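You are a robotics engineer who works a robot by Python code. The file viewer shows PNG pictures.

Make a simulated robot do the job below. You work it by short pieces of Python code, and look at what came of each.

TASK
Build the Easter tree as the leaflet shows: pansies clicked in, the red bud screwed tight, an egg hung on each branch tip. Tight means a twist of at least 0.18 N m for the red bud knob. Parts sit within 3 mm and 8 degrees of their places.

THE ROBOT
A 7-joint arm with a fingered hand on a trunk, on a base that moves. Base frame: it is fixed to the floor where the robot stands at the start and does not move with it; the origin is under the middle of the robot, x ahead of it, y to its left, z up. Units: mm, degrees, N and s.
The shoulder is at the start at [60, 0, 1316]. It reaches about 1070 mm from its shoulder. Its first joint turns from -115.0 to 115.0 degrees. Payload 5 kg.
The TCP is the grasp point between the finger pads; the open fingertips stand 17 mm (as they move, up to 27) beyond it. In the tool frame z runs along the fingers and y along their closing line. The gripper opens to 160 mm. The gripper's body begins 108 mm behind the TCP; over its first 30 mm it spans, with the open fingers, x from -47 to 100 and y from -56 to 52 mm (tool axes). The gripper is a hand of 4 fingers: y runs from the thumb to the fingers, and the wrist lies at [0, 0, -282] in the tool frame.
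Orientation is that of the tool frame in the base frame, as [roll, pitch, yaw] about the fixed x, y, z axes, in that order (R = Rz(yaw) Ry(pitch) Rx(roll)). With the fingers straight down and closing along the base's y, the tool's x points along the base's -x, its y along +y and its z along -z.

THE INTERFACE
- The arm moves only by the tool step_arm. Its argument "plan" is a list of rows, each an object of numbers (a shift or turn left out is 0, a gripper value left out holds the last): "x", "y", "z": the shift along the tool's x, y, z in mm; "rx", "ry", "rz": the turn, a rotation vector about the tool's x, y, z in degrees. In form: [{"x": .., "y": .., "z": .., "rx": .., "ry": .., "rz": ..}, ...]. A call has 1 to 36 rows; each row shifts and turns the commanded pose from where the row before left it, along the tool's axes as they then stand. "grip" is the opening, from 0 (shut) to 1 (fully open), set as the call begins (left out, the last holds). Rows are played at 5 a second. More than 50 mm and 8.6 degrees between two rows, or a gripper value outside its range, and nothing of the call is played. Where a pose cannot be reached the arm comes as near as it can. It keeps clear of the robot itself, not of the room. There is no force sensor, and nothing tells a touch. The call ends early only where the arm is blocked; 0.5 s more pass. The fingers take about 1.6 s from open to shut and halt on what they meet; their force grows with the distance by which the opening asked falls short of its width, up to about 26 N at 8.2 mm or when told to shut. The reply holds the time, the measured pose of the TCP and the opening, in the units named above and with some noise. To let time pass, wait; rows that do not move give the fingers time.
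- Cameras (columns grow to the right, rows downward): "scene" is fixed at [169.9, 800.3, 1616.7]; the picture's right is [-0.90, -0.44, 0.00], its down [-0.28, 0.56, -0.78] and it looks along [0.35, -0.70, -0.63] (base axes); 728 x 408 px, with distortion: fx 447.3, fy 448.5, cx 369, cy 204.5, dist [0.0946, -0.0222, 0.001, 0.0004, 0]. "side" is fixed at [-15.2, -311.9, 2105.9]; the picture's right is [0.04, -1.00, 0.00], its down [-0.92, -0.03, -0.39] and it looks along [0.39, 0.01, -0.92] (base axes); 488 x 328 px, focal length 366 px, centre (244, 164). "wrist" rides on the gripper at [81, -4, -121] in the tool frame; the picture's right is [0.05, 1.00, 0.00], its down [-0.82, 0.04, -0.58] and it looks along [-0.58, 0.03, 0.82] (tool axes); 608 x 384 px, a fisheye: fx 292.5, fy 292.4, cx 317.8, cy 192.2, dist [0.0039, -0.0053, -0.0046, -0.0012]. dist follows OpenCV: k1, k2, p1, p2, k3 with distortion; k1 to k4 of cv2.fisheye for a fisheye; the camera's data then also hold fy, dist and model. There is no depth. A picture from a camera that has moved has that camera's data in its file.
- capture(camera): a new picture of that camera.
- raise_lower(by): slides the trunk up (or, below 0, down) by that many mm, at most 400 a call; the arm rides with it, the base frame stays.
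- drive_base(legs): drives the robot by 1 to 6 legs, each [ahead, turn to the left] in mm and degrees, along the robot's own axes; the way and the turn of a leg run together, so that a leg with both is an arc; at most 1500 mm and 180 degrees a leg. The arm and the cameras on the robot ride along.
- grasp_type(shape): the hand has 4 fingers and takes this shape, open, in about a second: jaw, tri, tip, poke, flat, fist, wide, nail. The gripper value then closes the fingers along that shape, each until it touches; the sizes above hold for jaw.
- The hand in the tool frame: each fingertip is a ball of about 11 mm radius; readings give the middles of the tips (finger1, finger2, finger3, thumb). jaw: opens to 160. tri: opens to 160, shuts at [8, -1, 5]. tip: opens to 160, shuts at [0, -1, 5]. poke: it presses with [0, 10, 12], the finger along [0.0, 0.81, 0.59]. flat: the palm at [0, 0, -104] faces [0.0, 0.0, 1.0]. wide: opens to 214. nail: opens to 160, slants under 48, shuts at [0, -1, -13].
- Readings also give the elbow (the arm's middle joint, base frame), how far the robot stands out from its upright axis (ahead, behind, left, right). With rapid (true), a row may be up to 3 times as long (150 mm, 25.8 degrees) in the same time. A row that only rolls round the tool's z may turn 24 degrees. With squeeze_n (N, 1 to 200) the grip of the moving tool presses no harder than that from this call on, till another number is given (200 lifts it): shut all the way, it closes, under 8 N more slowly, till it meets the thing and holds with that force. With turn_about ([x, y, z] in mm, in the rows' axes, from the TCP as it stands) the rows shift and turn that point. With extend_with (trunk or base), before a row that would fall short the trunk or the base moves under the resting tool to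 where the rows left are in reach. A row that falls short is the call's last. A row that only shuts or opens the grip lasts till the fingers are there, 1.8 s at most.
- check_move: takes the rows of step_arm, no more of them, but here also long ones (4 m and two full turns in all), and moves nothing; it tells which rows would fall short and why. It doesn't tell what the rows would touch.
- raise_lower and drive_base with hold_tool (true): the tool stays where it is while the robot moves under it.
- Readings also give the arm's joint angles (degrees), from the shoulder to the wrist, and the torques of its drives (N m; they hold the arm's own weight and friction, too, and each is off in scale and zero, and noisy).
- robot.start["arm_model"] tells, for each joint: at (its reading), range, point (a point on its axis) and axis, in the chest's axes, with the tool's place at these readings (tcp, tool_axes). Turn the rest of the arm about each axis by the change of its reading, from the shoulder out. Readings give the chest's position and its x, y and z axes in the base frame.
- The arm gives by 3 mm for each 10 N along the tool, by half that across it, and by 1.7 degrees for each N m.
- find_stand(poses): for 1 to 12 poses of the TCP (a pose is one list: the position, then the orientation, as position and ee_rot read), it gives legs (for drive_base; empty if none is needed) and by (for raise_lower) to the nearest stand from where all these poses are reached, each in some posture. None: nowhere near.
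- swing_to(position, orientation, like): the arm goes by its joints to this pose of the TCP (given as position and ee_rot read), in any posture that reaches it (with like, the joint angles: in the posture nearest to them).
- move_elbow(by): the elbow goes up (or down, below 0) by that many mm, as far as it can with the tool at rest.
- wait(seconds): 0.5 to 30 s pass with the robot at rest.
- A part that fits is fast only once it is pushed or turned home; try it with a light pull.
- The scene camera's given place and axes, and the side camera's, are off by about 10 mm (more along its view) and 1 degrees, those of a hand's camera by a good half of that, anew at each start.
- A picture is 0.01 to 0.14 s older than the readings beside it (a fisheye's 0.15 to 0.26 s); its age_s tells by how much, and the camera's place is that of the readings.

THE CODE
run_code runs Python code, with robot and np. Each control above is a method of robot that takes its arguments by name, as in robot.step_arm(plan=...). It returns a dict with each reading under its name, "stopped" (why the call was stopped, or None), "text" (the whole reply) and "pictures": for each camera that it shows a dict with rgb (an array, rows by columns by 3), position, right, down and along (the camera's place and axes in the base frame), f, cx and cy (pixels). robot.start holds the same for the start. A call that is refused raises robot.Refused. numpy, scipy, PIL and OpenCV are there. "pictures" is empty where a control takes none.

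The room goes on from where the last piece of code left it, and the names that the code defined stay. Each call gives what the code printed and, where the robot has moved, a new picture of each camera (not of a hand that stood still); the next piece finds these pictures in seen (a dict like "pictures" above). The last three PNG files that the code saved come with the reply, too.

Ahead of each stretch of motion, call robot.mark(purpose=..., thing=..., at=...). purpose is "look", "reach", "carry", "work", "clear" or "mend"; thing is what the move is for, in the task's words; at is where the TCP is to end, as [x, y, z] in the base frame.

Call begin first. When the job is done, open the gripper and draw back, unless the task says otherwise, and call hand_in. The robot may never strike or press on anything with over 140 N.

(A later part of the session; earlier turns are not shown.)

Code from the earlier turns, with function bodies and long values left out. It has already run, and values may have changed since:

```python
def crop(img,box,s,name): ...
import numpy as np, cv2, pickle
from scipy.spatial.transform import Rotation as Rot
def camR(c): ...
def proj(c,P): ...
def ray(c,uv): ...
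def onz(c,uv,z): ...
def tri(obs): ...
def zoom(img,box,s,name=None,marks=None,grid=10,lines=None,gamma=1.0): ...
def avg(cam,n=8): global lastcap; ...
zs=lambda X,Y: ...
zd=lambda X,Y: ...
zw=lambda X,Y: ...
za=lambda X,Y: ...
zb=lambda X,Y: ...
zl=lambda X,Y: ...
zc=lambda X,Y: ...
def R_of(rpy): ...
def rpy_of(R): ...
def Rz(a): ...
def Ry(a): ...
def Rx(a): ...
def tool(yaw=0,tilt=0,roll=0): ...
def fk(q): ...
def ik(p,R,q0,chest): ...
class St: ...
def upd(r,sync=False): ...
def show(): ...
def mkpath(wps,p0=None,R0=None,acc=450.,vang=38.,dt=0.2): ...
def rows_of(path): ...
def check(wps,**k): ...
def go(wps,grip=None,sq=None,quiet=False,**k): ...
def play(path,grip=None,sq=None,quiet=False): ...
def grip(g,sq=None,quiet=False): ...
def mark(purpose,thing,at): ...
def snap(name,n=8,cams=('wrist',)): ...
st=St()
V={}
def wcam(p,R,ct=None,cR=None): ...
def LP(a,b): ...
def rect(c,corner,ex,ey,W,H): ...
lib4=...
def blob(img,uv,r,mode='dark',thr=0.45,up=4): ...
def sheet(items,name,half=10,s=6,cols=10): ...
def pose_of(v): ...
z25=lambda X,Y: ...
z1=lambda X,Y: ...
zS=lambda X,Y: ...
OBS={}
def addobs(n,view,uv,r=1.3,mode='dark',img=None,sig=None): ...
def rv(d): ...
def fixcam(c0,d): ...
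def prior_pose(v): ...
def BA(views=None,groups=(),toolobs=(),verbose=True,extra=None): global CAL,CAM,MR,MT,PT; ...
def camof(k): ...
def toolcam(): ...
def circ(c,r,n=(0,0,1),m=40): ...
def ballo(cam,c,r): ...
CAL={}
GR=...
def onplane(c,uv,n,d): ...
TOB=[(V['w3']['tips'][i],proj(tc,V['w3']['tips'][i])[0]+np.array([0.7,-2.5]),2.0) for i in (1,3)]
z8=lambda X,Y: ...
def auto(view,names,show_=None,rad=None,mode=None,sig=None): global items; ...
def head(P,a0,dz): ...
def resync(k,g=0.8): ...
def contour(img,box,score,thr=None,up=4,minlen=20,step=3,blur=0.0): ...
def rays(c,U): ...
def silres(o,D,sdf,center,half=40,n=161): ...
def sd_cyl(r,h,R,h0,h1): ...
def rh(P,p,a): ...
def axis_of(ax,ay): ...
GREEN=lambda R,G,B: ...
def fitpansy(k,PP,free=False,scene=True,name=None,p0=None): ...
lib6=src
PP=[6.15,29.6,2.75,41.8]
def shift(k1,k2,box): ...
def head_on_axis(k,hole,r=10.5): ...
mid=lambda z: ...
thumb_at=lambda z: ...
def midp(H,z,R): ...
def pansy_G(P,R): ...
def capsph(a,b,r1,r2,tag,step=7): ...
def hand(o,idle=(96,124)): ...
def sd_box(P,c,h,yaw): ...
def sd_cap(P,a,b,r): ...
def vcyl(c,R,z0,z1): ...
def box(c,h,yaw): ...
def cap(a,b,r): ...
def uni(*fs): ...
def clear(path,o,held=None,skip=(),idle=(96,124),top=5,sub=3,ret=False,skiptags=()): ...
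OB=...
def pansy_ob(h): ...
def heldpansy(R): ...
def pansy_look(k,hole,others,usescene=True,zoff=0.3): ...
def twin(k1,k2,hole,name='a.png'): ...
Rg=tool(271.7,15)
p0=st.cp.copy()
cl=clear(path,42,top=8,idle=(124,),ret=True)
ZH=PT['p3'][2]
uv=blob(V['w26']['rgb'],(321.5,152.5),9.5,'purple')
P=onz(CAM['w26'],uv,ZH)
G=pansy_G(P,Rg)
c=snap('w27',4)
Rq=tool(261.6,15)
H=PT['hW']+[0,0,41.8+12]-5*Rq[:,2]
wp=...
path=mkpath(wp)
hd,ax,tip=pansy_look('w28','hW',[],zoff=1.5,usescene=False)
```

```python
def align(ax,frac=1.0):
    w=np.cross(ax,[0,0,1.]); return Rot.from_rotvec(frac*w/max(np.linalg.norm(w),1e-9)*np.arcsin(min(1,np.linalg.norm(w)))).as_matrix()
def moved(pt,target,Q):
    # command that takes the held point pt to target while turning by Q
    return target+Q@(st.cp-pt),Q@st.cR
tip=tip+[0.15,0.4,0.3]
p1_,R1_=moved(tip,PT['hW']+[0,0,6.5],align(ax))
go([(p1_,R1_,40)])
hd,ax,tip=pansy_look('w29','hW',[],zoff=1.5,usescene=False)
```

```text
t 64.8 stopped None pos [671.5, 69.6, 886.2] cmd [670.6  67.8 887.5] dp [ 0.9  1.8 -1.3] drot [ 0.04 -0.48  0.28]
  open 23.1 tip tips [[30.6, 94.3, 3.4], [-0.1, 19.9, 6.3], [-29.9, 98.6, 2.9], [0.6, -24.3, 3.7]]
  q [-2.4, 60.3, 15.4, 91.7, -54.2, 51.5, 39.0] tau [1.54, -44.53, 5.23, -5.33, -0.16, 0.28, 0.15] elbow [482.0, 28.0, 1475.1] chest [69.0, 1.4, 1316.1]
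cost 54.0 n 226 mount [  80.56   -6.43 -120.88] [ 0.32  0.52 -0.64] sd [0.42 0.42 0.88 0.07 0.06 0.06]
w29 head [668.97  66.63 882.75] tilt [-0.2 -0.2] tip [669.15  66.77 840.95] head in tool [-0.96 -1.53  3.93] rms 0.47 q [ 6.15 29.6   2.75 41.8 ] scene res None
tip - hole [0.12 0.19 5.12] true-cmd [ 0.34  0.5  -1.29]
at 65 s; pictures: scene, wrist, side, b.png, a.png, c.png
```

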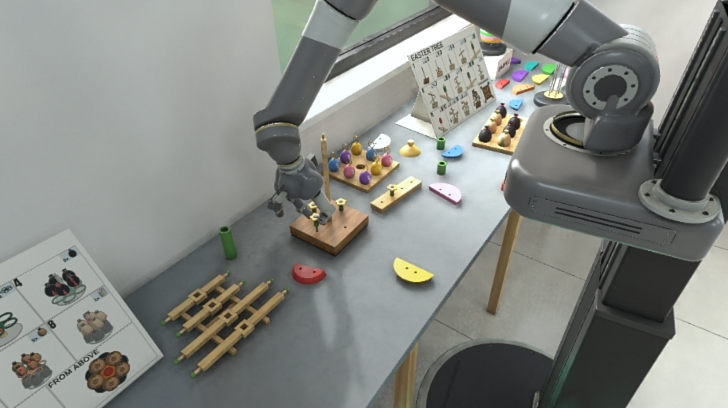

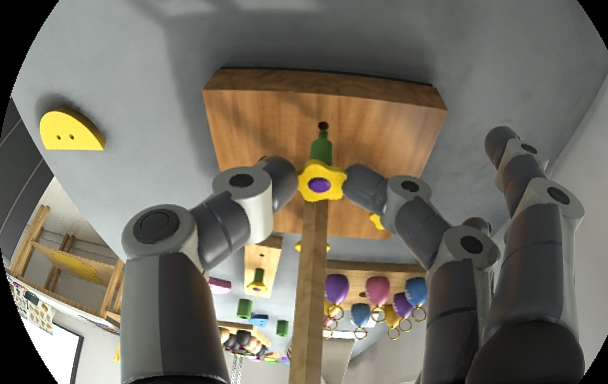

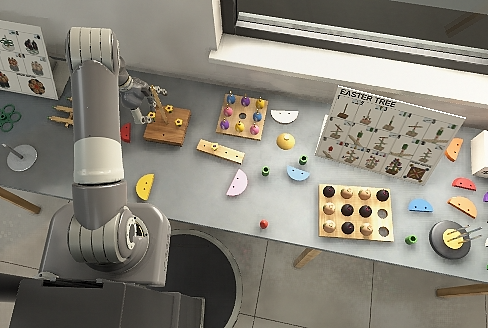

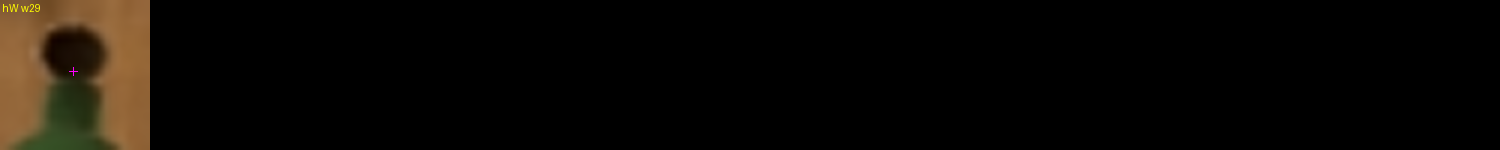

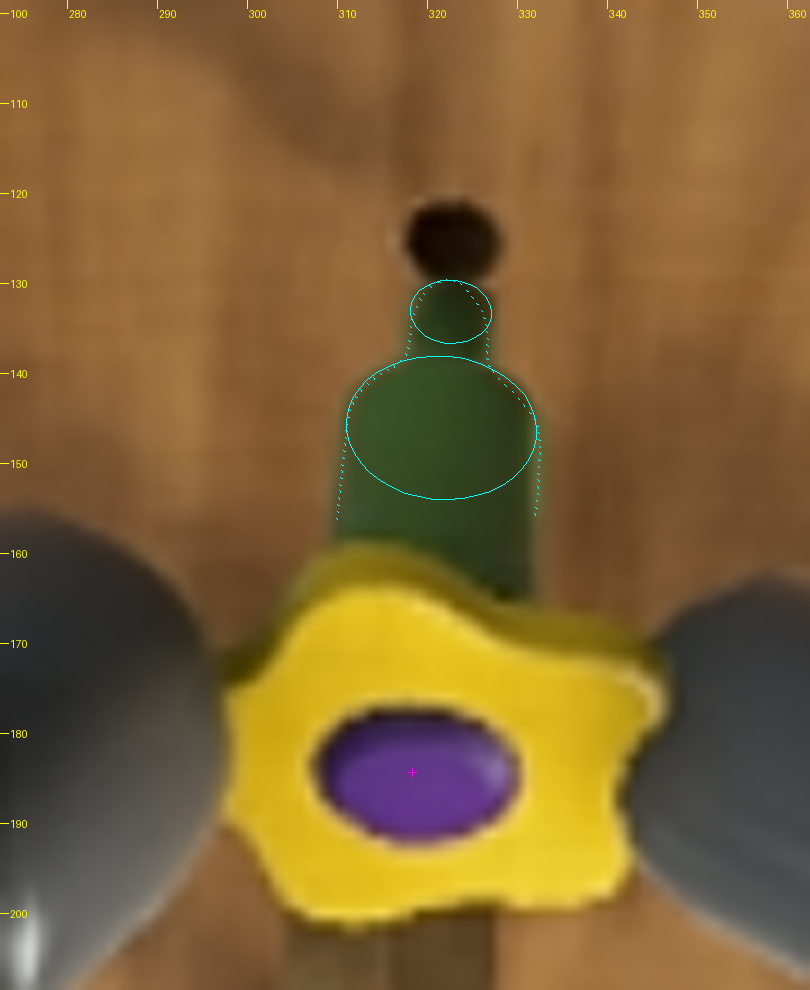

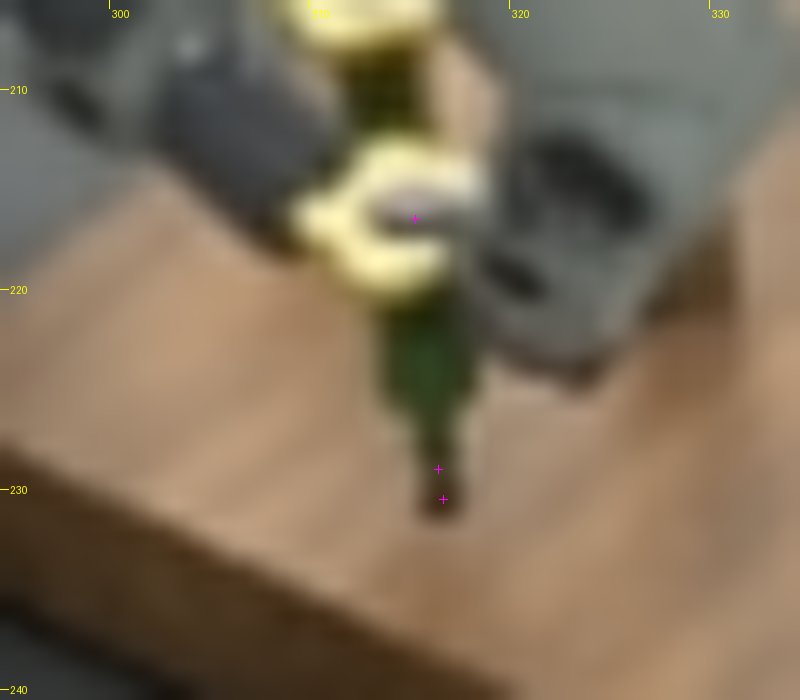

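```python
OBS['hW']['w29']=(np.array([322.8,125.3]),0.3); BA(groups=GR,toolobs=TOB,verbose=False)
p,R=CAL['pose']['w29']
hd,ax,tip,q=fitpansy('w29',PP,scene=False,p0=p+5*R[:,2]+[0,0,1.5]); print((tip-PT['hW']).round(2),(p-st.cp).round(2))
tip=tip+[0.1,0.5,0.4]; d=PT['hW']-tip; print(d)
p0=st.cp+[d[0],d[1],0]; seat=p0+[0,0,d[2]-12.2]
if np.hypot(d[0],d[1])<2.5:
    mark('work','pansy',seat)
    go([(p0+[0,0,d[2]+1.8],None,15,1),(seat+[0,0,1],None,20,1),(seat+[0,0,-3.2],None,10)])
    c=snap('w30',6,cams=('wrist','scene'))
    print(blob(c['rgb'],(319,184),10.5,'purple'),'before',blob(V['w29']['rgb'],(319,184),10.5,'purple'))
    twin('w29','w30','hW')
```

```text
cost 53.9 n 226 mount [  80.4    -6.52 -120.69] [ 0.32  0.53 -0.66] sd [0.42 0.42 0.88 0.07 0.06 0.06]
w29 head [668.91  65.74 883.31] tilt [-0.2 -0.1] tip [669.07  65.83 841.51] head in tool [-1.01 -1.58  4.02] rms 0.47 q [ 6.15 29.6   2.75 41.8 ] scene res None
[ 0.1  -1.51  6.04] [ 0.34 -0.33 -0.67]
[-0.20214927  1.01120595 -6.43566884]
t 66.6 stopped None pos [669.6, 69.0, 867.5] cmd [670.4  68.8 865.7] dp [-0.8  0.2  1.8] drot [ 0.04 -0.48  0.18]
  open 23.1 tip tips [[30.6, 94.3, 3.4], [-0.1, 19.9, 6.3], [-29.9, 98.6, 2.9], [-0.1, -24.2, 3.4]]
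  q [-3.1, 62.6, 14.7, 90.4, -54.4, 50.3, 40.0] tau [1.34, -40.33, 5.42, -5.36, -0.11, -0.27, 0.07] elbow [485.5, 31.7, 1459.5] chest [70.4, -0.0, 1316.9]
[318.53580055 185.35977361] before [318.4044567  184.43613994]
at 67 s; pictures: scene, wrist, side, a.png
```

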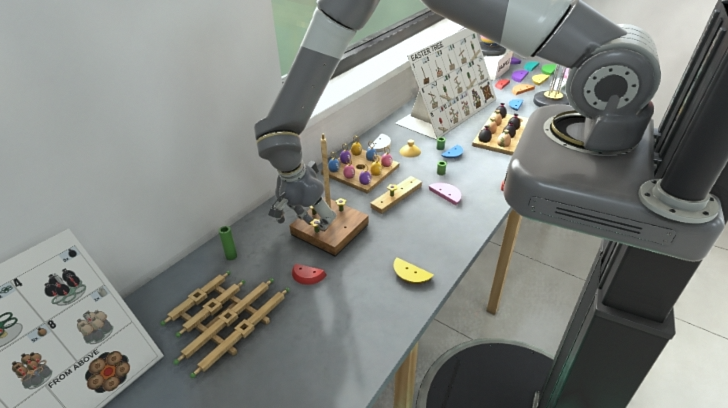

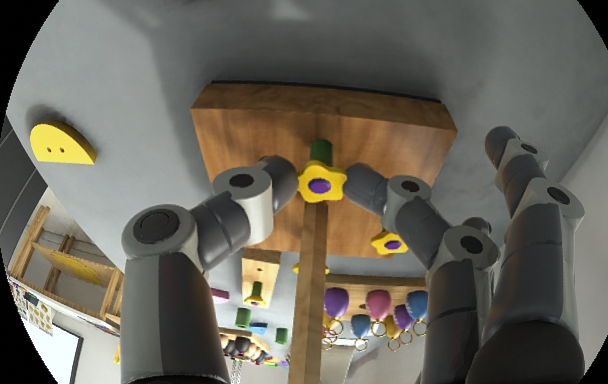

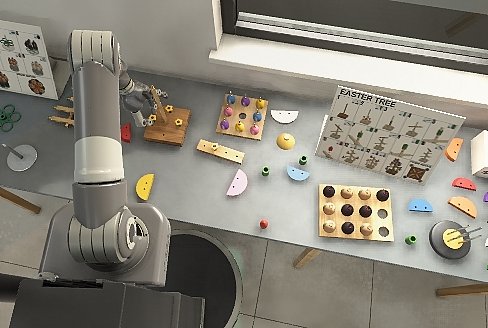

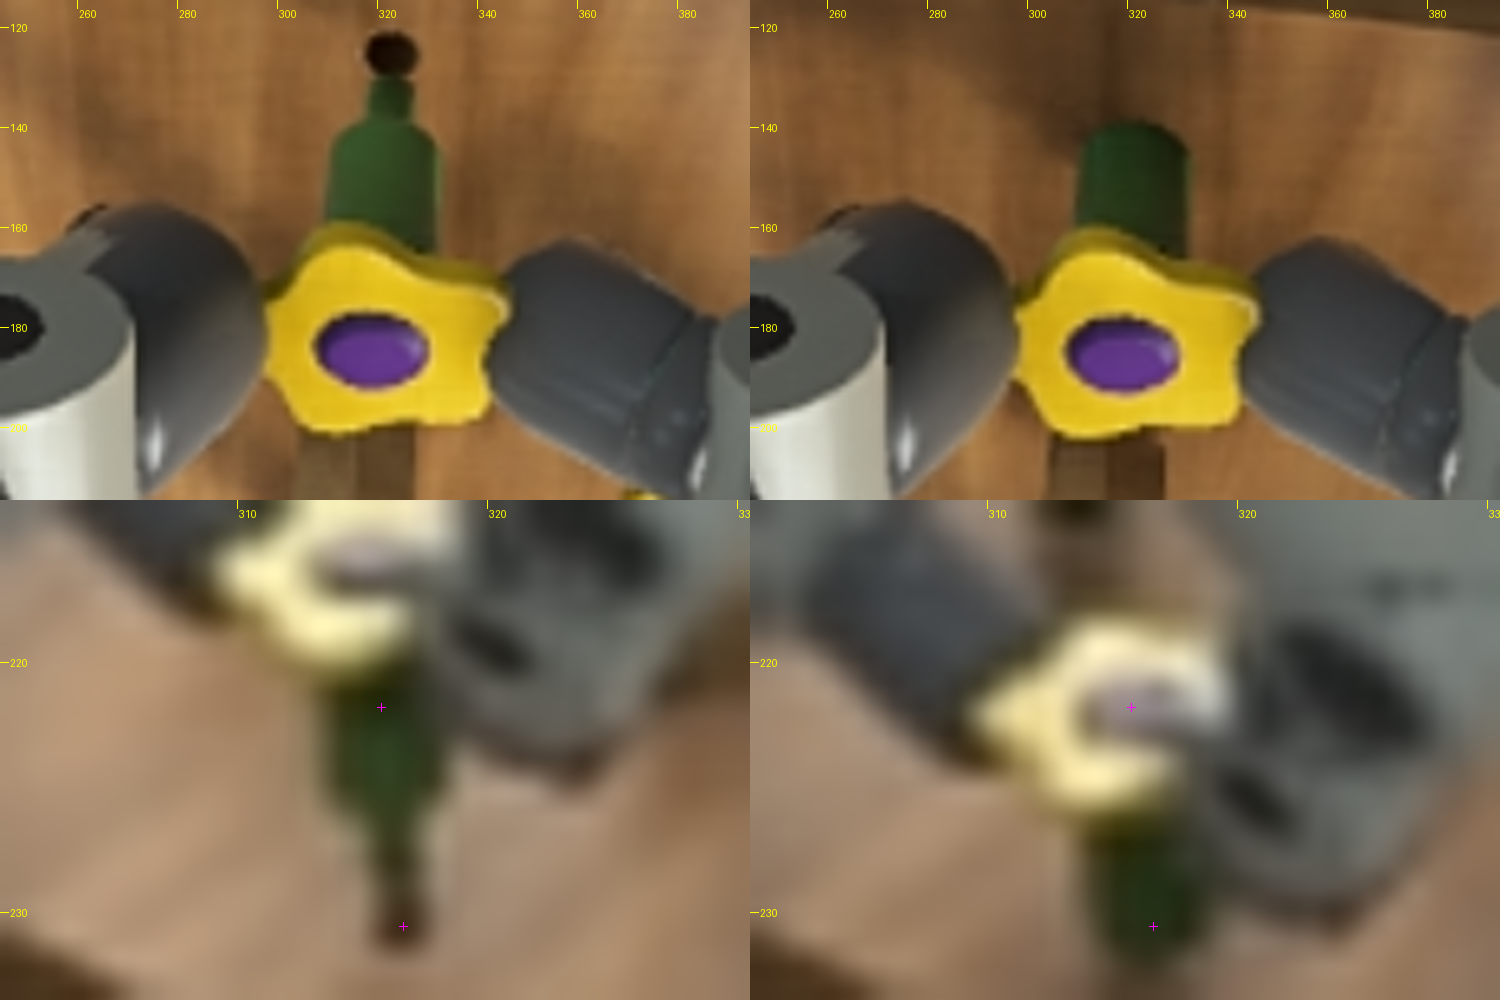

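```python
p0=st.cp.copy()
go([(p0+[0,0,-0.9],None,10)])
go([(p0+[0,0,3.9],None,12)])
c=snap('w31',6,cams=('wrist','scene'))
print(blob(c['rgb'],(319,184),10.5,'purple'),shift('w30','w31',(400,85,460,135)),shift('w30','w31',(370,228,408,256)))
twin('w30','w31','hW')
```

```text
t 66.8 stopped None pos [669.6, 69.1, 867.5] cmd [670.4  68.8 864.8] dp [-0.8  0.3  2.7] drot [ 0.04 -0.48  0.18]
  open 23.1 tip tips [[30.6, 94.3, 3.4], [-0.1, 19.9, 6.3], [-29.9, 98.6, 2.9], [-0.1, -24.2, 3.4]]
  q [-3.1, 62.6, 14.7, 90.4, -54.4, 50.3, 40.0] tau [1.29, -38.44, 5.35, -5.21, -0.16, -0.48, 0.21] elbow [485.5, 31.7, 1459.5] chest [70.5, -0.0, 1316.8]
t 67.7 stopped None pos [669.5, 70.0, 868.6] cmd [670.4  68.8 869.6] dp [-0.9  1.2 -1. ] drot [ 0.04 -0.48  0.18]
  open 23.1 tip tips [[30.6, 94.3, 3.4], [-0.1, 19.9, 6.3], [-29.9, 98.6, 2.9], [-0.1, -24.2, 3.4]]
  q [-3.1, 62.4, 14.7, 90.6, -54.3, 50.2, 40.1] tau [0.66, -43.47, 6.82, -5.12, 0.0, 0.05, 0.12] elbow [487.1, 31.9, 1460.1] chest [68.8, -1.3, 1315.4]
[318.73061964 185.005693  ] [-0.14 -0.02] [-0.15 -0.25]
at 68 s; pictures: scene, wrist, side, a.png
```

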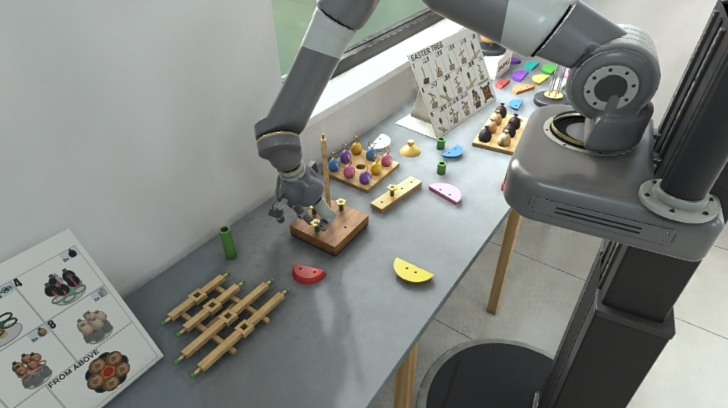

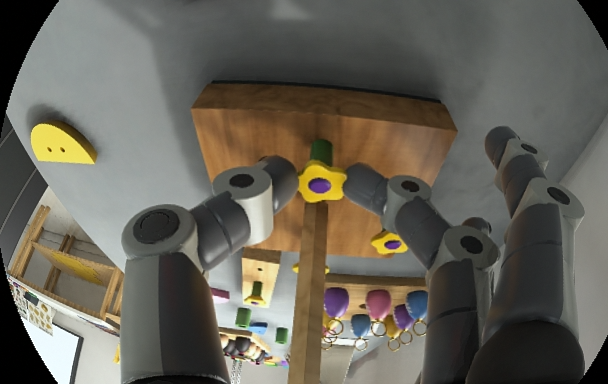

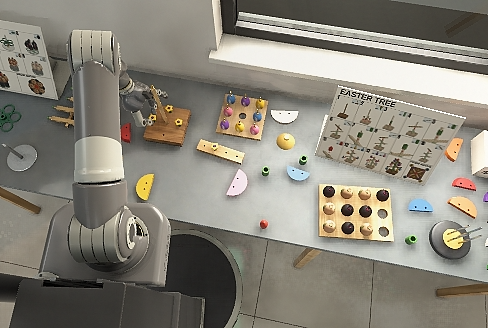

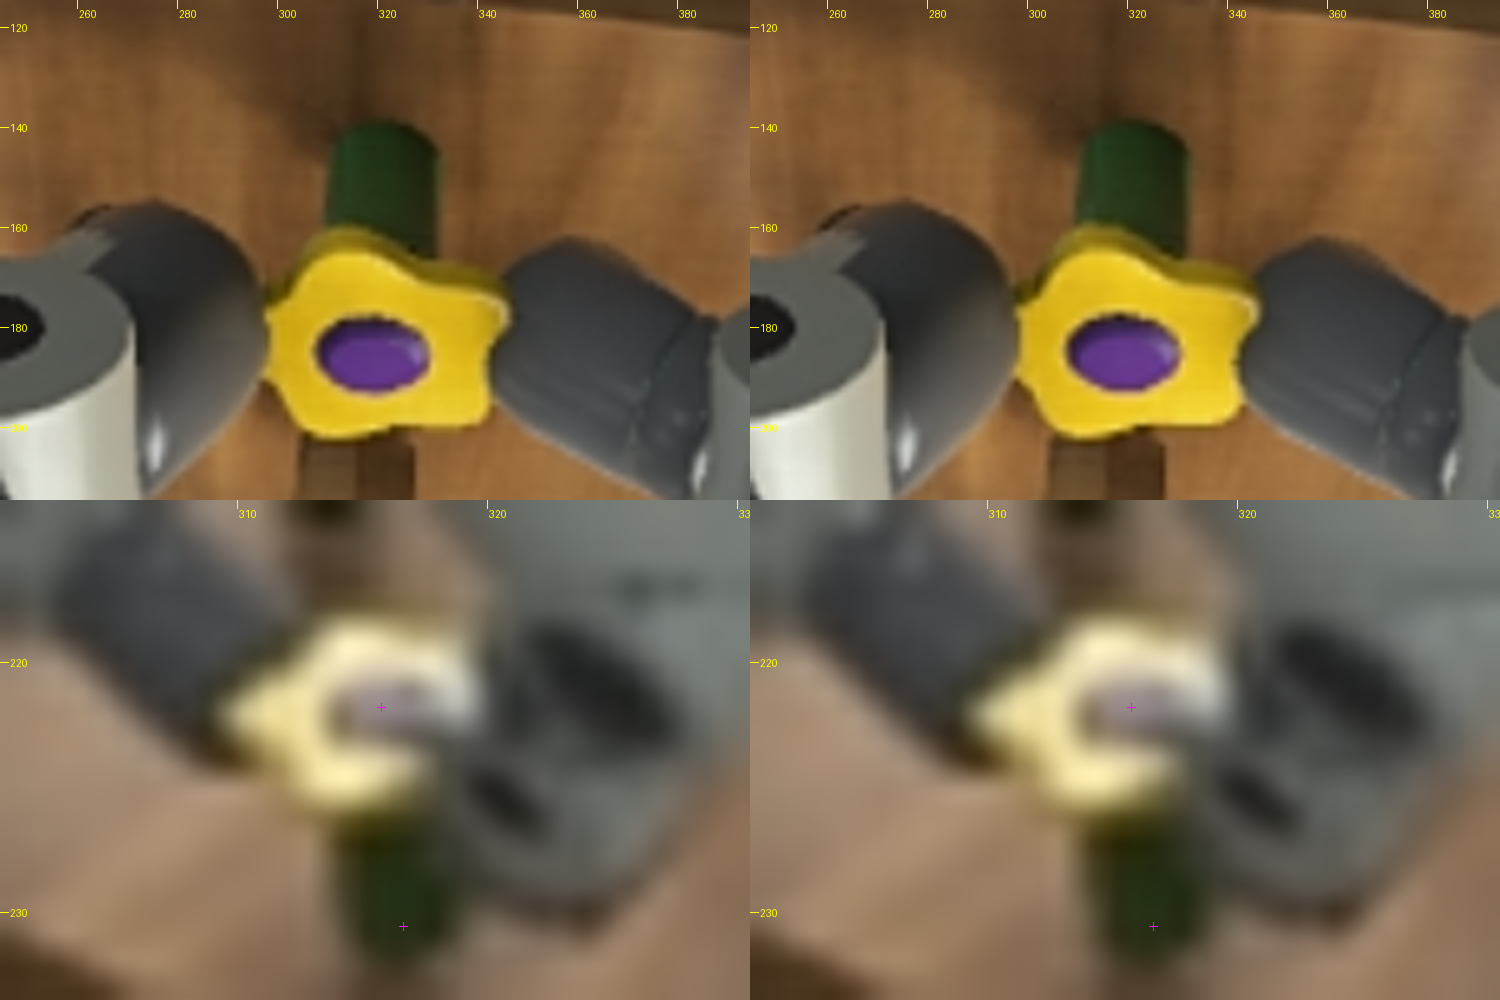

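```python
go([(st.cp+[0,0,3.0],None,12)])
c=snap('w32',6,cams=('wrist','scene'))
print(blob(c['rgb'],(319,184),10.5,'purple'),shift('w31','w32',(400,85,460,135)),shift('w31','w32',(370,228,408,256)))
```

```text
t 68.3 stopped None pos [671.1, 69.8, 869.8] cmd [670.4  68.8 872.6] dp [ 0.7  1.  -2.8] drot [ 0.04 -0.48  0.28]
  open 22.0 tip tips [[30.6, 94.3, 3.4], [-0.1, 19.9, 6.3], [-29.9, 98.6, 2.9], [-0.1, -24.2, 3.4]]
  q [-3.1, 62.1, 14.7, 90.9, -54.2, 50.2, 40.0] tau [1.82, -48.18, 6.26, -6.3, -0.16, 0.77, 0.1] elbow [488.8, 32.3, 1463.9] chest [69.2, -1.1, 1315.4]
[318.87057313 184.05034722] [-0.46 -0.66] [-0.31 -0.82]
at 68 s; pictures: scene, wrist, side
```

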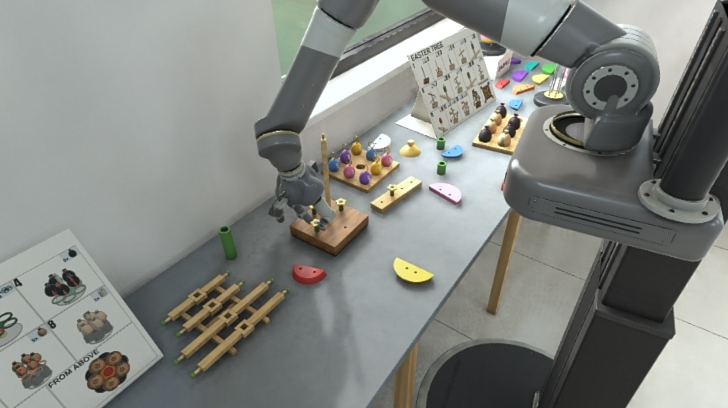

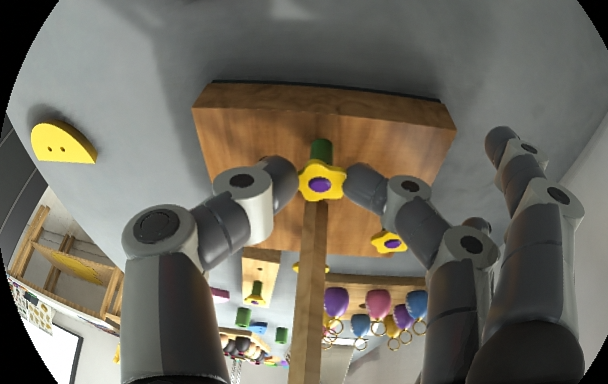

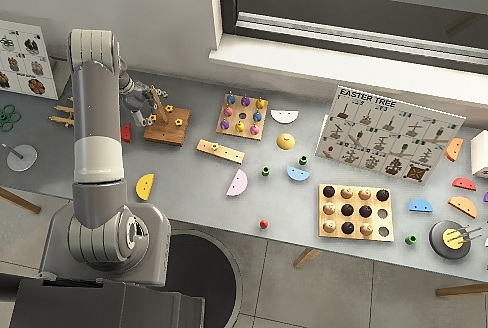

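```python
pansy_ob('hW')
Rg=tool(307.7,15); G=pansy_G(PT['p2']+[-0.6,0,0],Rg)
p0=st.cp.copy()
wp=[(p0+[-1,4,42],None,120,25),(np.array([520,110,930.]),tool(275,15),220,70),(np.array([490,-60,925.]),tool(295,15),220,60),(G+[-6,3,50],Rg,200,18),(G+[0,0,22],Rg,120)]
path=mkpath(wp); cl=clear(path,42,top=8,idle=(124,),ret=True); print(cl[:7]); check(wp)
clear(mkpath([(G,Rg,60)],p0=G+[0,0,22],R0=Rg),42,top=6,skip=('p2',))
if dict((c[1],c[0]) for c in cl)['stem']>15:
    mark('clear','pansy',p0+[0,0,45]); grip(0.27,sq=14,quiet=True)
    mark('reach','pansy',G); go(wp)
    c=snap('w33',8); cm=camof('w33'); uv=blob(c['rgb'],proj(cm,PT['p2'])[0],9.5,'purple'); P=onz(cm,uv,ZH); print(P.round(2),PT['p2'].round(2))
    zoom(c['rgb'],(0,0,608,384),2.5,'a.png',grid=20,marks=np.r_[[uv],proj(cm,[PT[n] for n in ('pk1','pk2','bl1','bl2','s1','s2','wh1','wh2')])])
```

```text
[(5.5, 'panhW', 'ttip', np.float64(0.0)), (13.7, 'stem', 'idle-30', np.float64(0.52)), (15.2, 'p2', 'ftip', np.float64(1.0)), (19.1, 'base', 'ftip', np.float64(0.0)), (19.6, 'panhE', 'idle30', np.float64(1.0)), (28.3, 'panhN', 'fd', np.float64(0.0)), (39.6, 'rack', 'ttip', np.float64(1.0))]
14 rows: every row is in reach
fingertips at the last pose, as now bent (base frame): [[619.0, -97.0, 861.0], [579.0, -166.0, 866.0], [658.0, -140.0, 877.0], [543.0, -192.0, 869.0]]
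clear [(16.0, 'panhE', 'idle30', np.float64(0.67)), (17.6, 'rack', 'ttip', np.float64(1.0)), (18.1, 'base', 'idle30', np.float64(1.0)), (28.3, 'table', 'idle30', np.float64(1.0)), (45.2, 'egg_purpF', 'idle-30', np.float64(1.0)), (45.4, 'tray', 'idle-30', np.float64(1.0))]
at 68 s; pictures: scene, wrist, side
```

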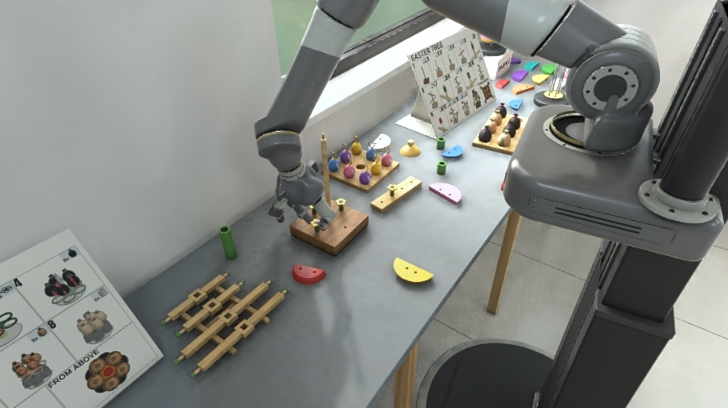

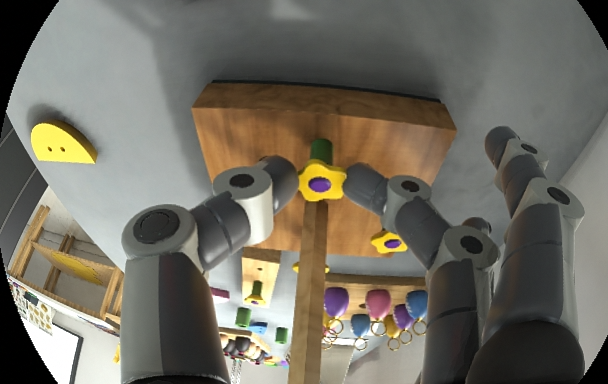

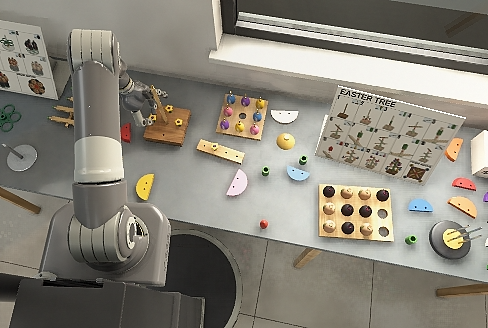

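```python
wp=[(p0+[-1,4,42],None,120,25),(np.array([505,110,930.]),tool(280,15),220,70),(np.array([480,-70,925.]),tool(300,15),220,60),(G+[-8,0,50],Rg,200,18),(G+[0,0,22],Rg,120)]
path=mkpath(wp); cl=clear(path,42,top=8,idle=(124,),ret=True); print(cl[:7])
if dict((c[1],c[0]) for c in cl)['stem']>15:
    mark('clear','pansy',p0+[0,0,45]); grip(0.27,sq=14,quiet=True)
    mark('reach','pansy',G); go(wp)
    c=snap('w33',8); cm=camof('w33'); uv=blob(c['rgb'],proj(cm,PT['p2'])[0],9.5,'purple'); P=onz(cm,uv,ZH); print(P.round(2),PT['p2'].round(2))
    zoom(c['rgb'],(0,0,608,384),2.5,'a.png',grid=20,marks=np.r_[[uv],proj(cm,[PT[n] for n in ('pk1','pk2','bl1','bl2','s1','s2','wh1','wh2')])])
```

```text
[(5.5, 'panhW', 'ttip', np.float64(0.0)), (15.2, 'p2', 'ftip', np.float64(1.0)), (19.1, 'base', 'ftip', np.float64(0.0)), (19.6, 'panhE', 'idle30', np.float64(1.0)), (27.7, 'stem', 'palm', np.float64(0.0)), (28.3, 'panhN', 'fd', np.float64(0.0)), (39.6, 'rack', 'ttip', np.float64(1.0))]
t 73.5 stopped None pos [561.9, -177.6, 869.7] cmd [ 561.9 -177.8  873.4] dp [ 0.   0.2 -3.7] drot [-0.1  -0.2   0.03]
  open 44.2 tip tips [[30.4, 122.2, -11.9], [0.3, 32.0, 6.1], [-29.7, 124.0, -15.6], [0.5, -34.4, 4.5]]
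  q [13.1, 51.0, -4.3, 123.1, -140.9, 9.7, 82.7] tau [1.91, -35.89, 1.4, -2.4, -0.02, 0.63, 0.17] elbow [449.7, -74.9, 1531.6] chest [68.8, -1.1, 1315.2]
[ 561.69 -177.24  846.88] [ 563.1  -178.96  846.92]
at 74 s; pictures: scene, wrist, side, a.png
```

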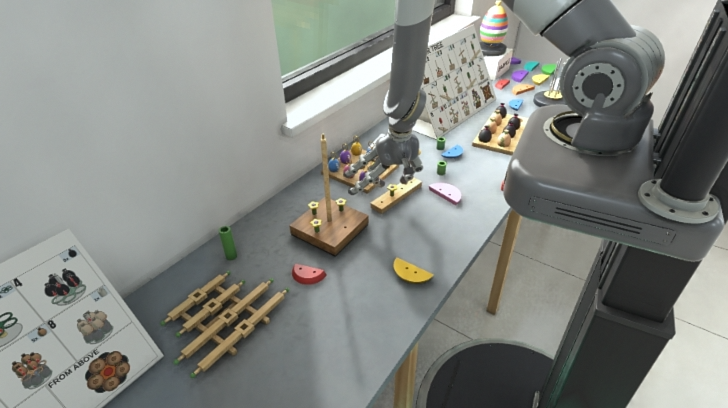

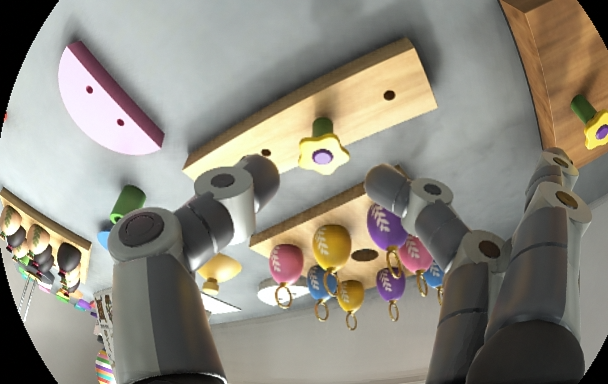

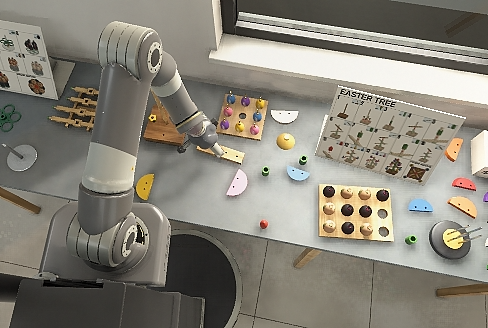

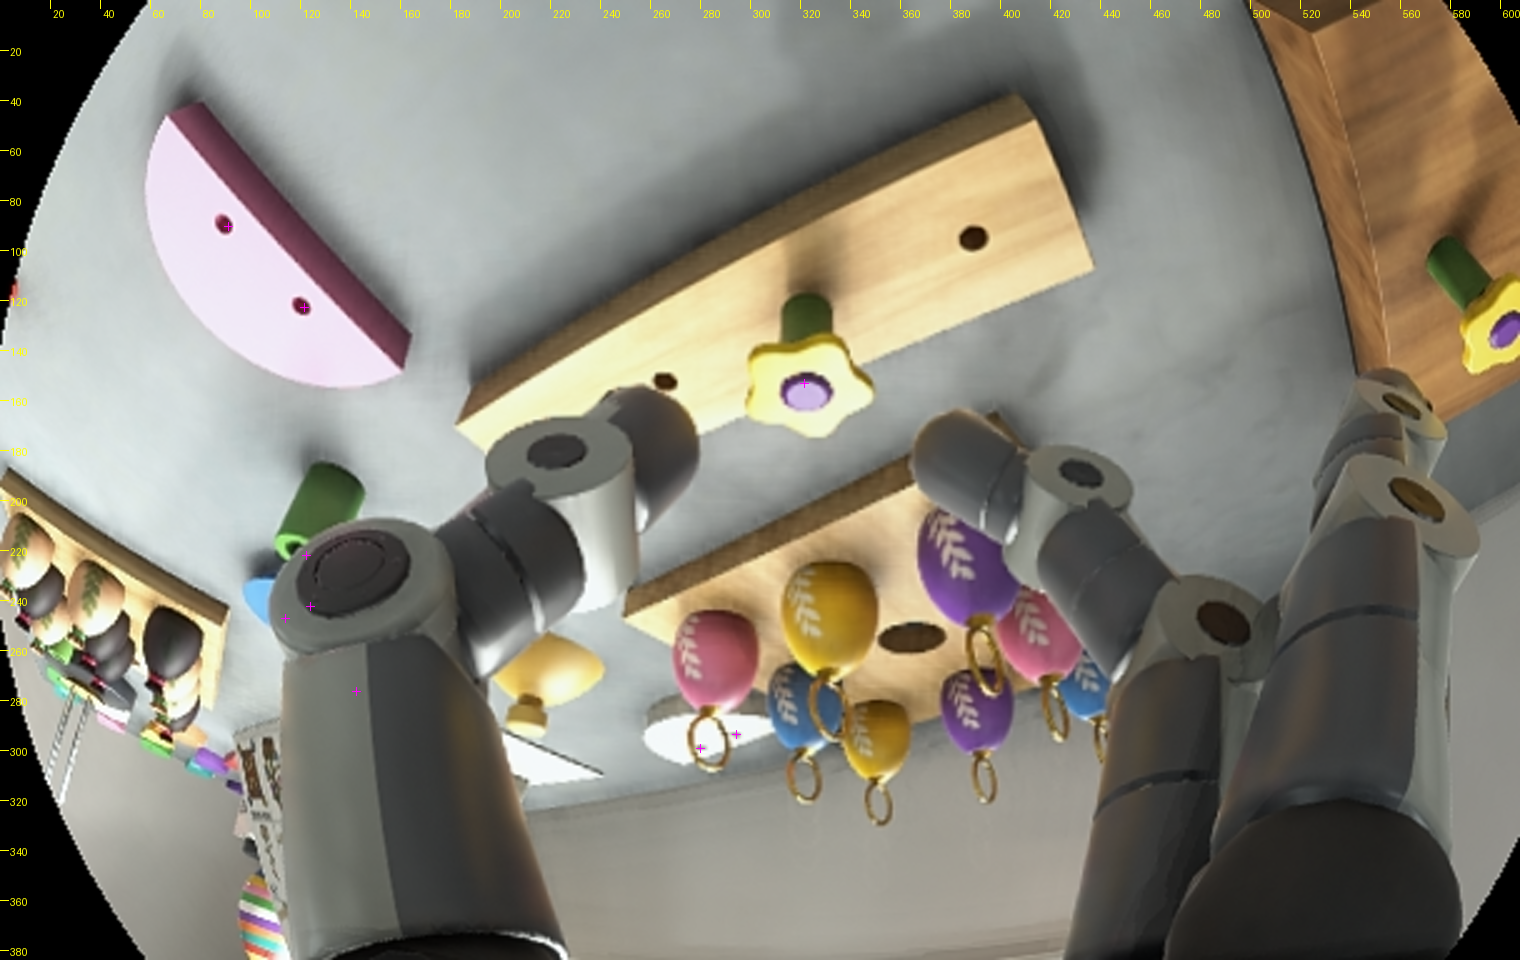

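```python
lib4=lib4.replace("'purple':lambda:-G_,","'purple':lambda:-G_,'violet':lambda:np.minimum((B_-G_)/(G_+30),0.05),"); open('lib4.py','w').write(lib4); exec(lib4)
auto('w33',['pk1','pk2']); BA(groups=GR,toolobs=TOB,verbose=False); print('true-cmd',(CAL['pose']['w33'][0]-st.cp).round(2)); resync('w33',1.0)
ZH=PT['p3'][2]; uv=blob(V['w33']['rgb'],(322.3,156.8),9.5,'violet'); P=onz(CAM['w33'],uv,ZH); print(uv,P.round(2),blob(V['w18']['rgb'],(323,153),9.5,'violet'),blob(V['w18']['rgb'],(323,153),9.5,'purple'))
G=pansy_G(P,Rg)
go([(G,Rg,60)],quiet=True); grip(0.0,sq=14)
c=snap('w34',4); print(blob(c['rgb'],(321,184),10.5,'violet'))
zoom(c['rgb'],(240,120,400,230),6,'b.png',grid=20)
del OB['p2']
Rq=tool(9.6,15); H=PT['hS']+[0,0,41.8+12]-5*Rq[:,2]
wp=[(st.cp+[0,0,20],None,60,3),(st.cp+[0,0,58],None,150,28),(np.array([540,-50,918.]),tool(350,15),220,50),(H+[-14,-3,20],Rq,200,18),(H,Rq,100)]
path=mkpath(wp); clear(path,22,heldpansy(Rg),skip=('rack','table'),top=7,idle=(94,112)); check(wp)
```

```text
cost 55.8 n 230 mount [  80.15   -6.36 -120.53] [ 0.29  0.54 -0.66] sd [0.39 0.39 0.86 0.07 0.06 0.06]
true-cmd [ 1.25  0.09 -2.31]
[322.20528656 156.8660471 ] [ 564.6  -179.1   846.95] [322.68215051 152.42951195] [323.37143499 152.93464942]
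t 76.2 stopped None pos [563.7, -178.9, 851.3] cmd [ 564.  -178.   851.5] dp [-0.3 -0.9 -0.2] drot [-0.1  -0.2   0.03]
  open 24.0 tip tips [[29.9, 112.2, -4.8], [-0.1, 19.3, 6.9], [-29.6, 114.0, -6.0], [-0.4, -23.6, 3.3]]
  q [15.1, 53.8, -2.4, 121.7, -142.1, 12.1, 81.9] tau [2.09, -36.55, 2.01, -2.19, -0.01, 0.56, 0.13] elbow [454.4, -88.3, 1512.4] chest [68.8, -1.2, 1315.4]
[318.17943956 182.40883557]
clear [(10.8, 'base', 'held', np.float64(1.0)), (24.6, 'stem', 'palm', np.float64(1.0)), (27.0, 'panhE', 'idle30', np.float64(0.12)), (43.3, 'egg_purpF', 'idle-30', np.float64(0.0)), (43.7, 'tray', 'idle-30', np.float64(0.0)), (45.4, 'panhW', 'ftip', np.float64(1.0)), (76.3, 'panhN', 'ttip', np.float64(1.0))]
14 rows: every row is in reach
fingertips at the last pose, as now bent (base frame): [[559.0, 129.0, 892.0], [605.0, 44.0, 889.0], [615.0, 141.0, 909.0], [612.0, 0.0, 892.0]]
at 76 s; pictures: scene, wrist, side, b.png
```

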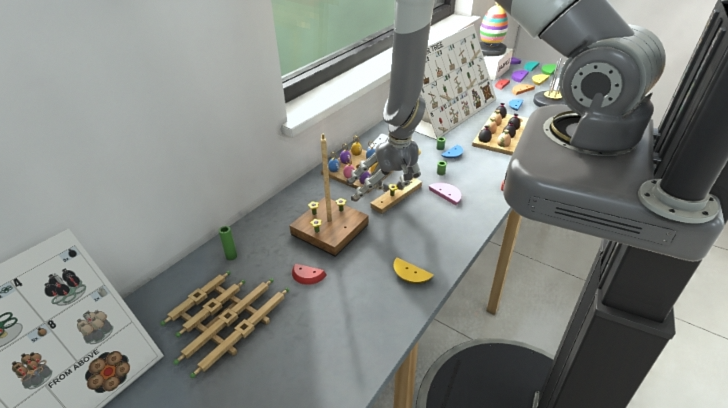

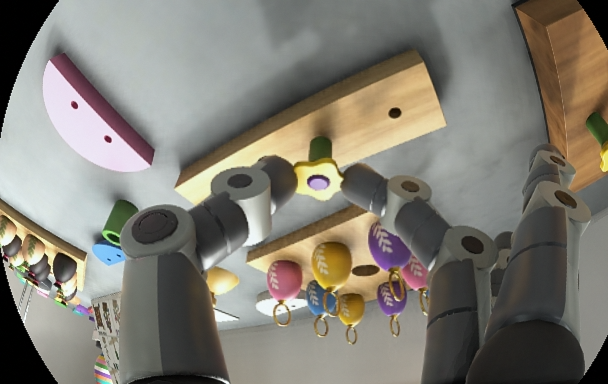

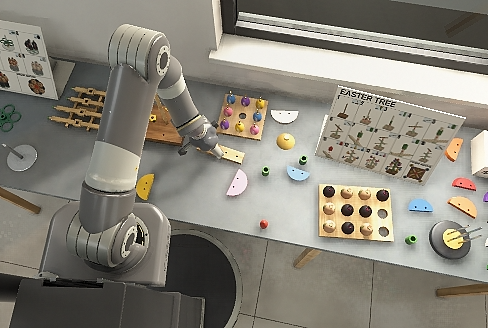

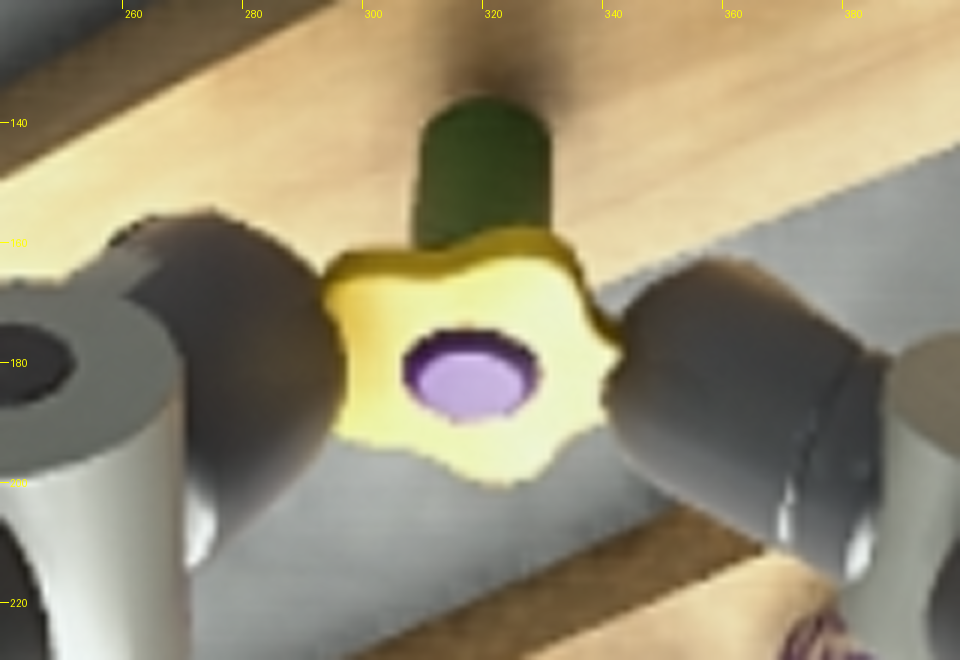

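```python
lib6=lib6.replace("uv=blob(img,proj(c,p0)[0],10.5,'purple')","uv=blob(img,proj(c,p0)[0],10.5,'violet')+[0.2,0.2]"); open('lib6.py','w').write(lib6); exec(lib6)
mark('carry','pansy',PT['hS']+[0,0,34])
go(wp)
hd,ax,tip=pansy_look('w35','hS',[],zoff=1.0,usescene=False)
```

```text
t 79.5 stopped None pos [606.2, 23.1, 897.4] cmd [608.2  23.  894. ] dp [-2.   0.1  3.4] drot [-0.1  -0.02  0.07]
  open 23.2 tip tips [[29.7, 106.5, 0.3], [-0.1, 19.3, 6.9], [-30.3, 95.5, 4.8], [-0.4, -23.6, 3.3]]
  q [10.2, 47.8, 12.3, 124.7, -140.6, 10.2, 32.6] tau [1.9, -34.58, 5.25, -2.57, -0.05, 0.39, 0.16] elbow [440.0, -46.8, 1547.8] chest [69.5, -0.7, 1316.9]
cost 57.4 n 232 mount [  80.12   -6.13 -120.57] [ 0.31  0.55 -0.65] sd [0.38 0.36 0.86 0.07 0.06 0.05]
w35 head [608.02  22.49 892.92] tilt [ 0.  -0.4] tip [607.99  22.75 851.12] head in tool [ 0.35 -1.05  4.7 ] rms 0.27 q [ 6.15 29.6   2.75 41.8 ] scene res None
tip - hole [-1.39  0.16 15.55] true-cmd [-1.23  0.42  3.51]
at 80 s; pictures: scene, wrist, side, b.png, a.png, c.png
```

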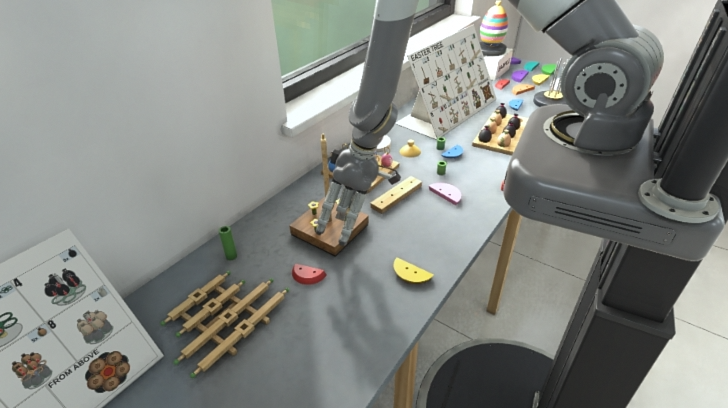

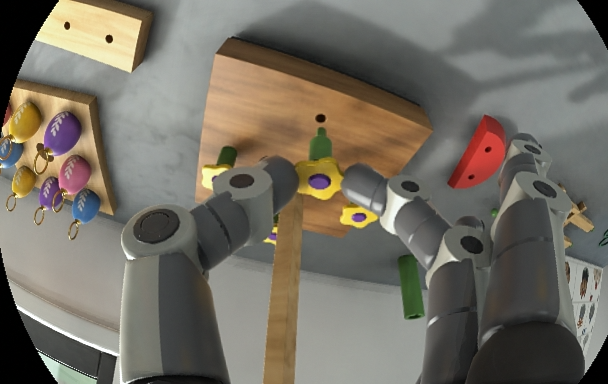

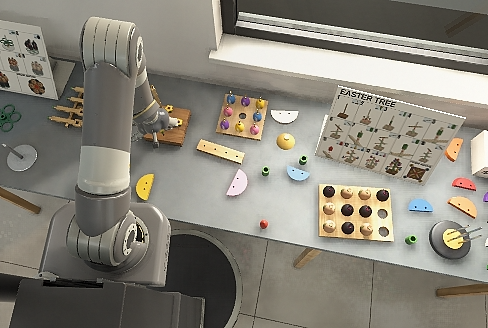

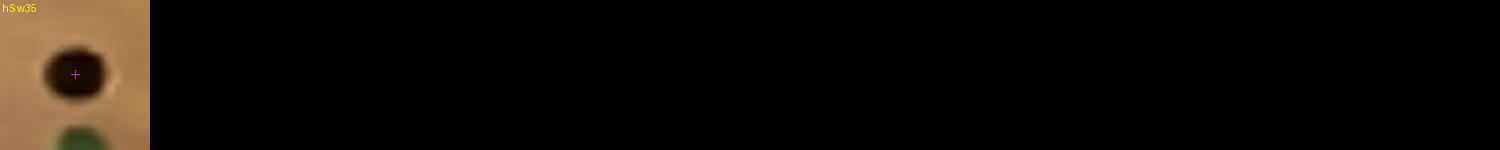

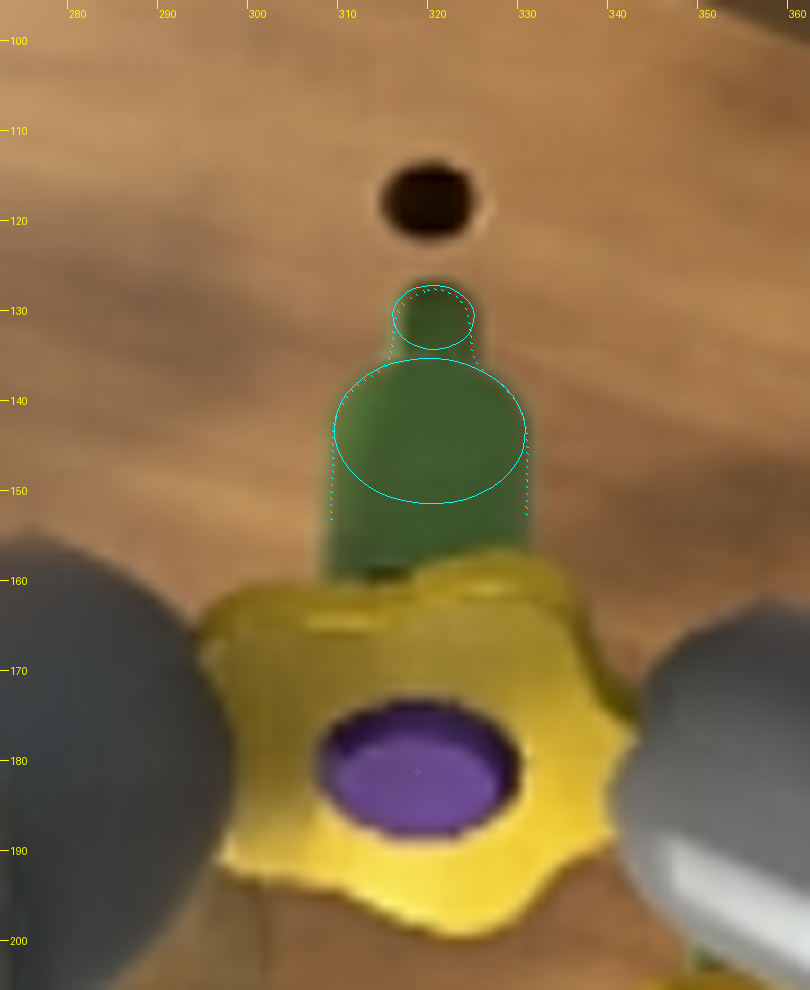

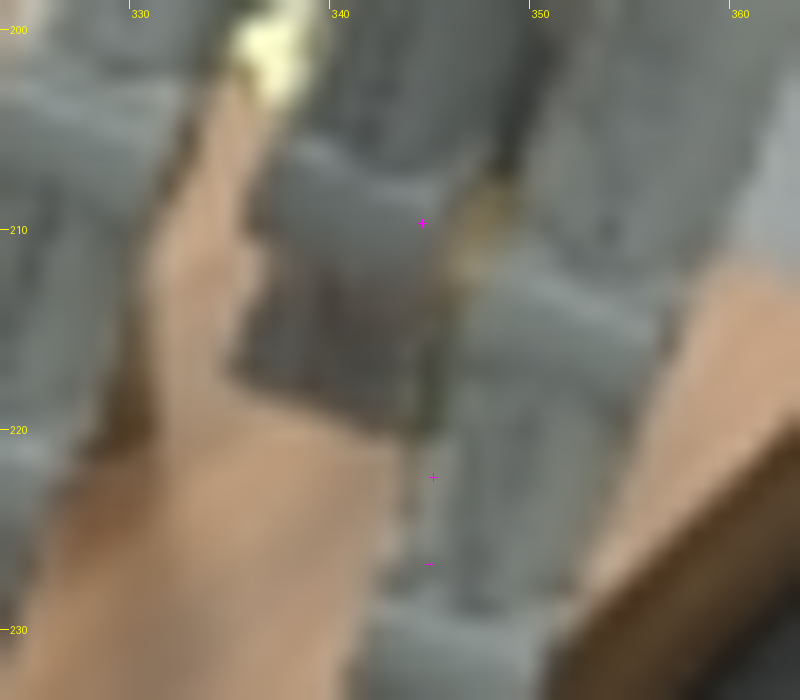

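```python
auto('w35',['rd1','rd2']); BA(groups=GR,toolobs=TOB,verbose=False)
p,R=CAL['pose']['w35']; hd,ax,tip,q=fitpansy('w35',PP,scene=False,p0=p+5*R[:,2]+[0,0,0.5]); print((tip-PT['hS']).round(2))
go([(st.cp+PT['hS']+[0,0,8]-tip,None,40)])
snap('w36',8,cams=('wrist','scene')); auto('w36',['hS','rd1','rd2'],'b.png'); BA(groups=GR,toolobs=TOB,verbose=False)
p,R=CAL['pose']['w36']; hd,ax,tip,q=fitpansy('w36',PP,scene=False,p0=p+5*R[:,2]+[0,0,0.5],name='a.png'); print((tip-PT['hS']).round(2),(p-st.cp).round(2),OBS['hS']['w36'])
```

```text
cost 57.6 n 236 mount [  80.12   -6.15 -120.59] [ 0.3   0.55 -0.65] sd [0.38 0.36 0.86 0.07 0.06 0.05]
w35 head [608.15  22.55 892.88] tilt [ 0.1 -0.4] tip [608.05  22.82 851.09] head in tool [ 0.24 -1.06  4.88] rms 0.27 q [ 6.15 29.6   2.75 41.8 ] scene res None
[-1.35  0.18 15.53]
t 80.3 stopped None pos [608.2, 22.4, 888.6] cmd [609.6  22.8 886.5] dp [-1.4 -0.4  2.1] drot [-0.1  -0.02 -0.03]
  open 23.2 tip tips [[29.7, 106.5, 0.3], [-0.1, 19.3, 6.9], [-30.3, 95.5, 4.8], [-0.4, -23.6, 3.3]]
  q [10.8, 49.3, 12.9, 123.9, -141.2, 11.1, 32.3] tau [1.77, -35.8, 4.9, -2.81, 0.02, 0.25, 0.16] elbow [443.4, -50.6, 1540.0] chest [69.4, -0.7, 1316.7]
cost 67.4 n 242 mount [  80.17   -6.29 -120.6 ] [ 0.27  0.55 -0.63] sd [0.38 0.35 0.85 0.07 0.06 0.05]
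  outlier hS w36 [ 0.05 -1.02]
w36 head [609.65  21.14 883.83] tilt [ 0.4 -0.3] tip [609.39  21.4  842.03] head in tool [ 0.53 -1.19  4.44] rms 0.36 q [ 6.15 29.6   2.75 41.8 ] scene res None
[-0.3  -1.26  6.32] [-0.73 -0.57  1.75] (array([322.53334928, 126.08549098]), 0.3)
at 80 s; pictures: scene, wrist, side, b.png, a.png
```

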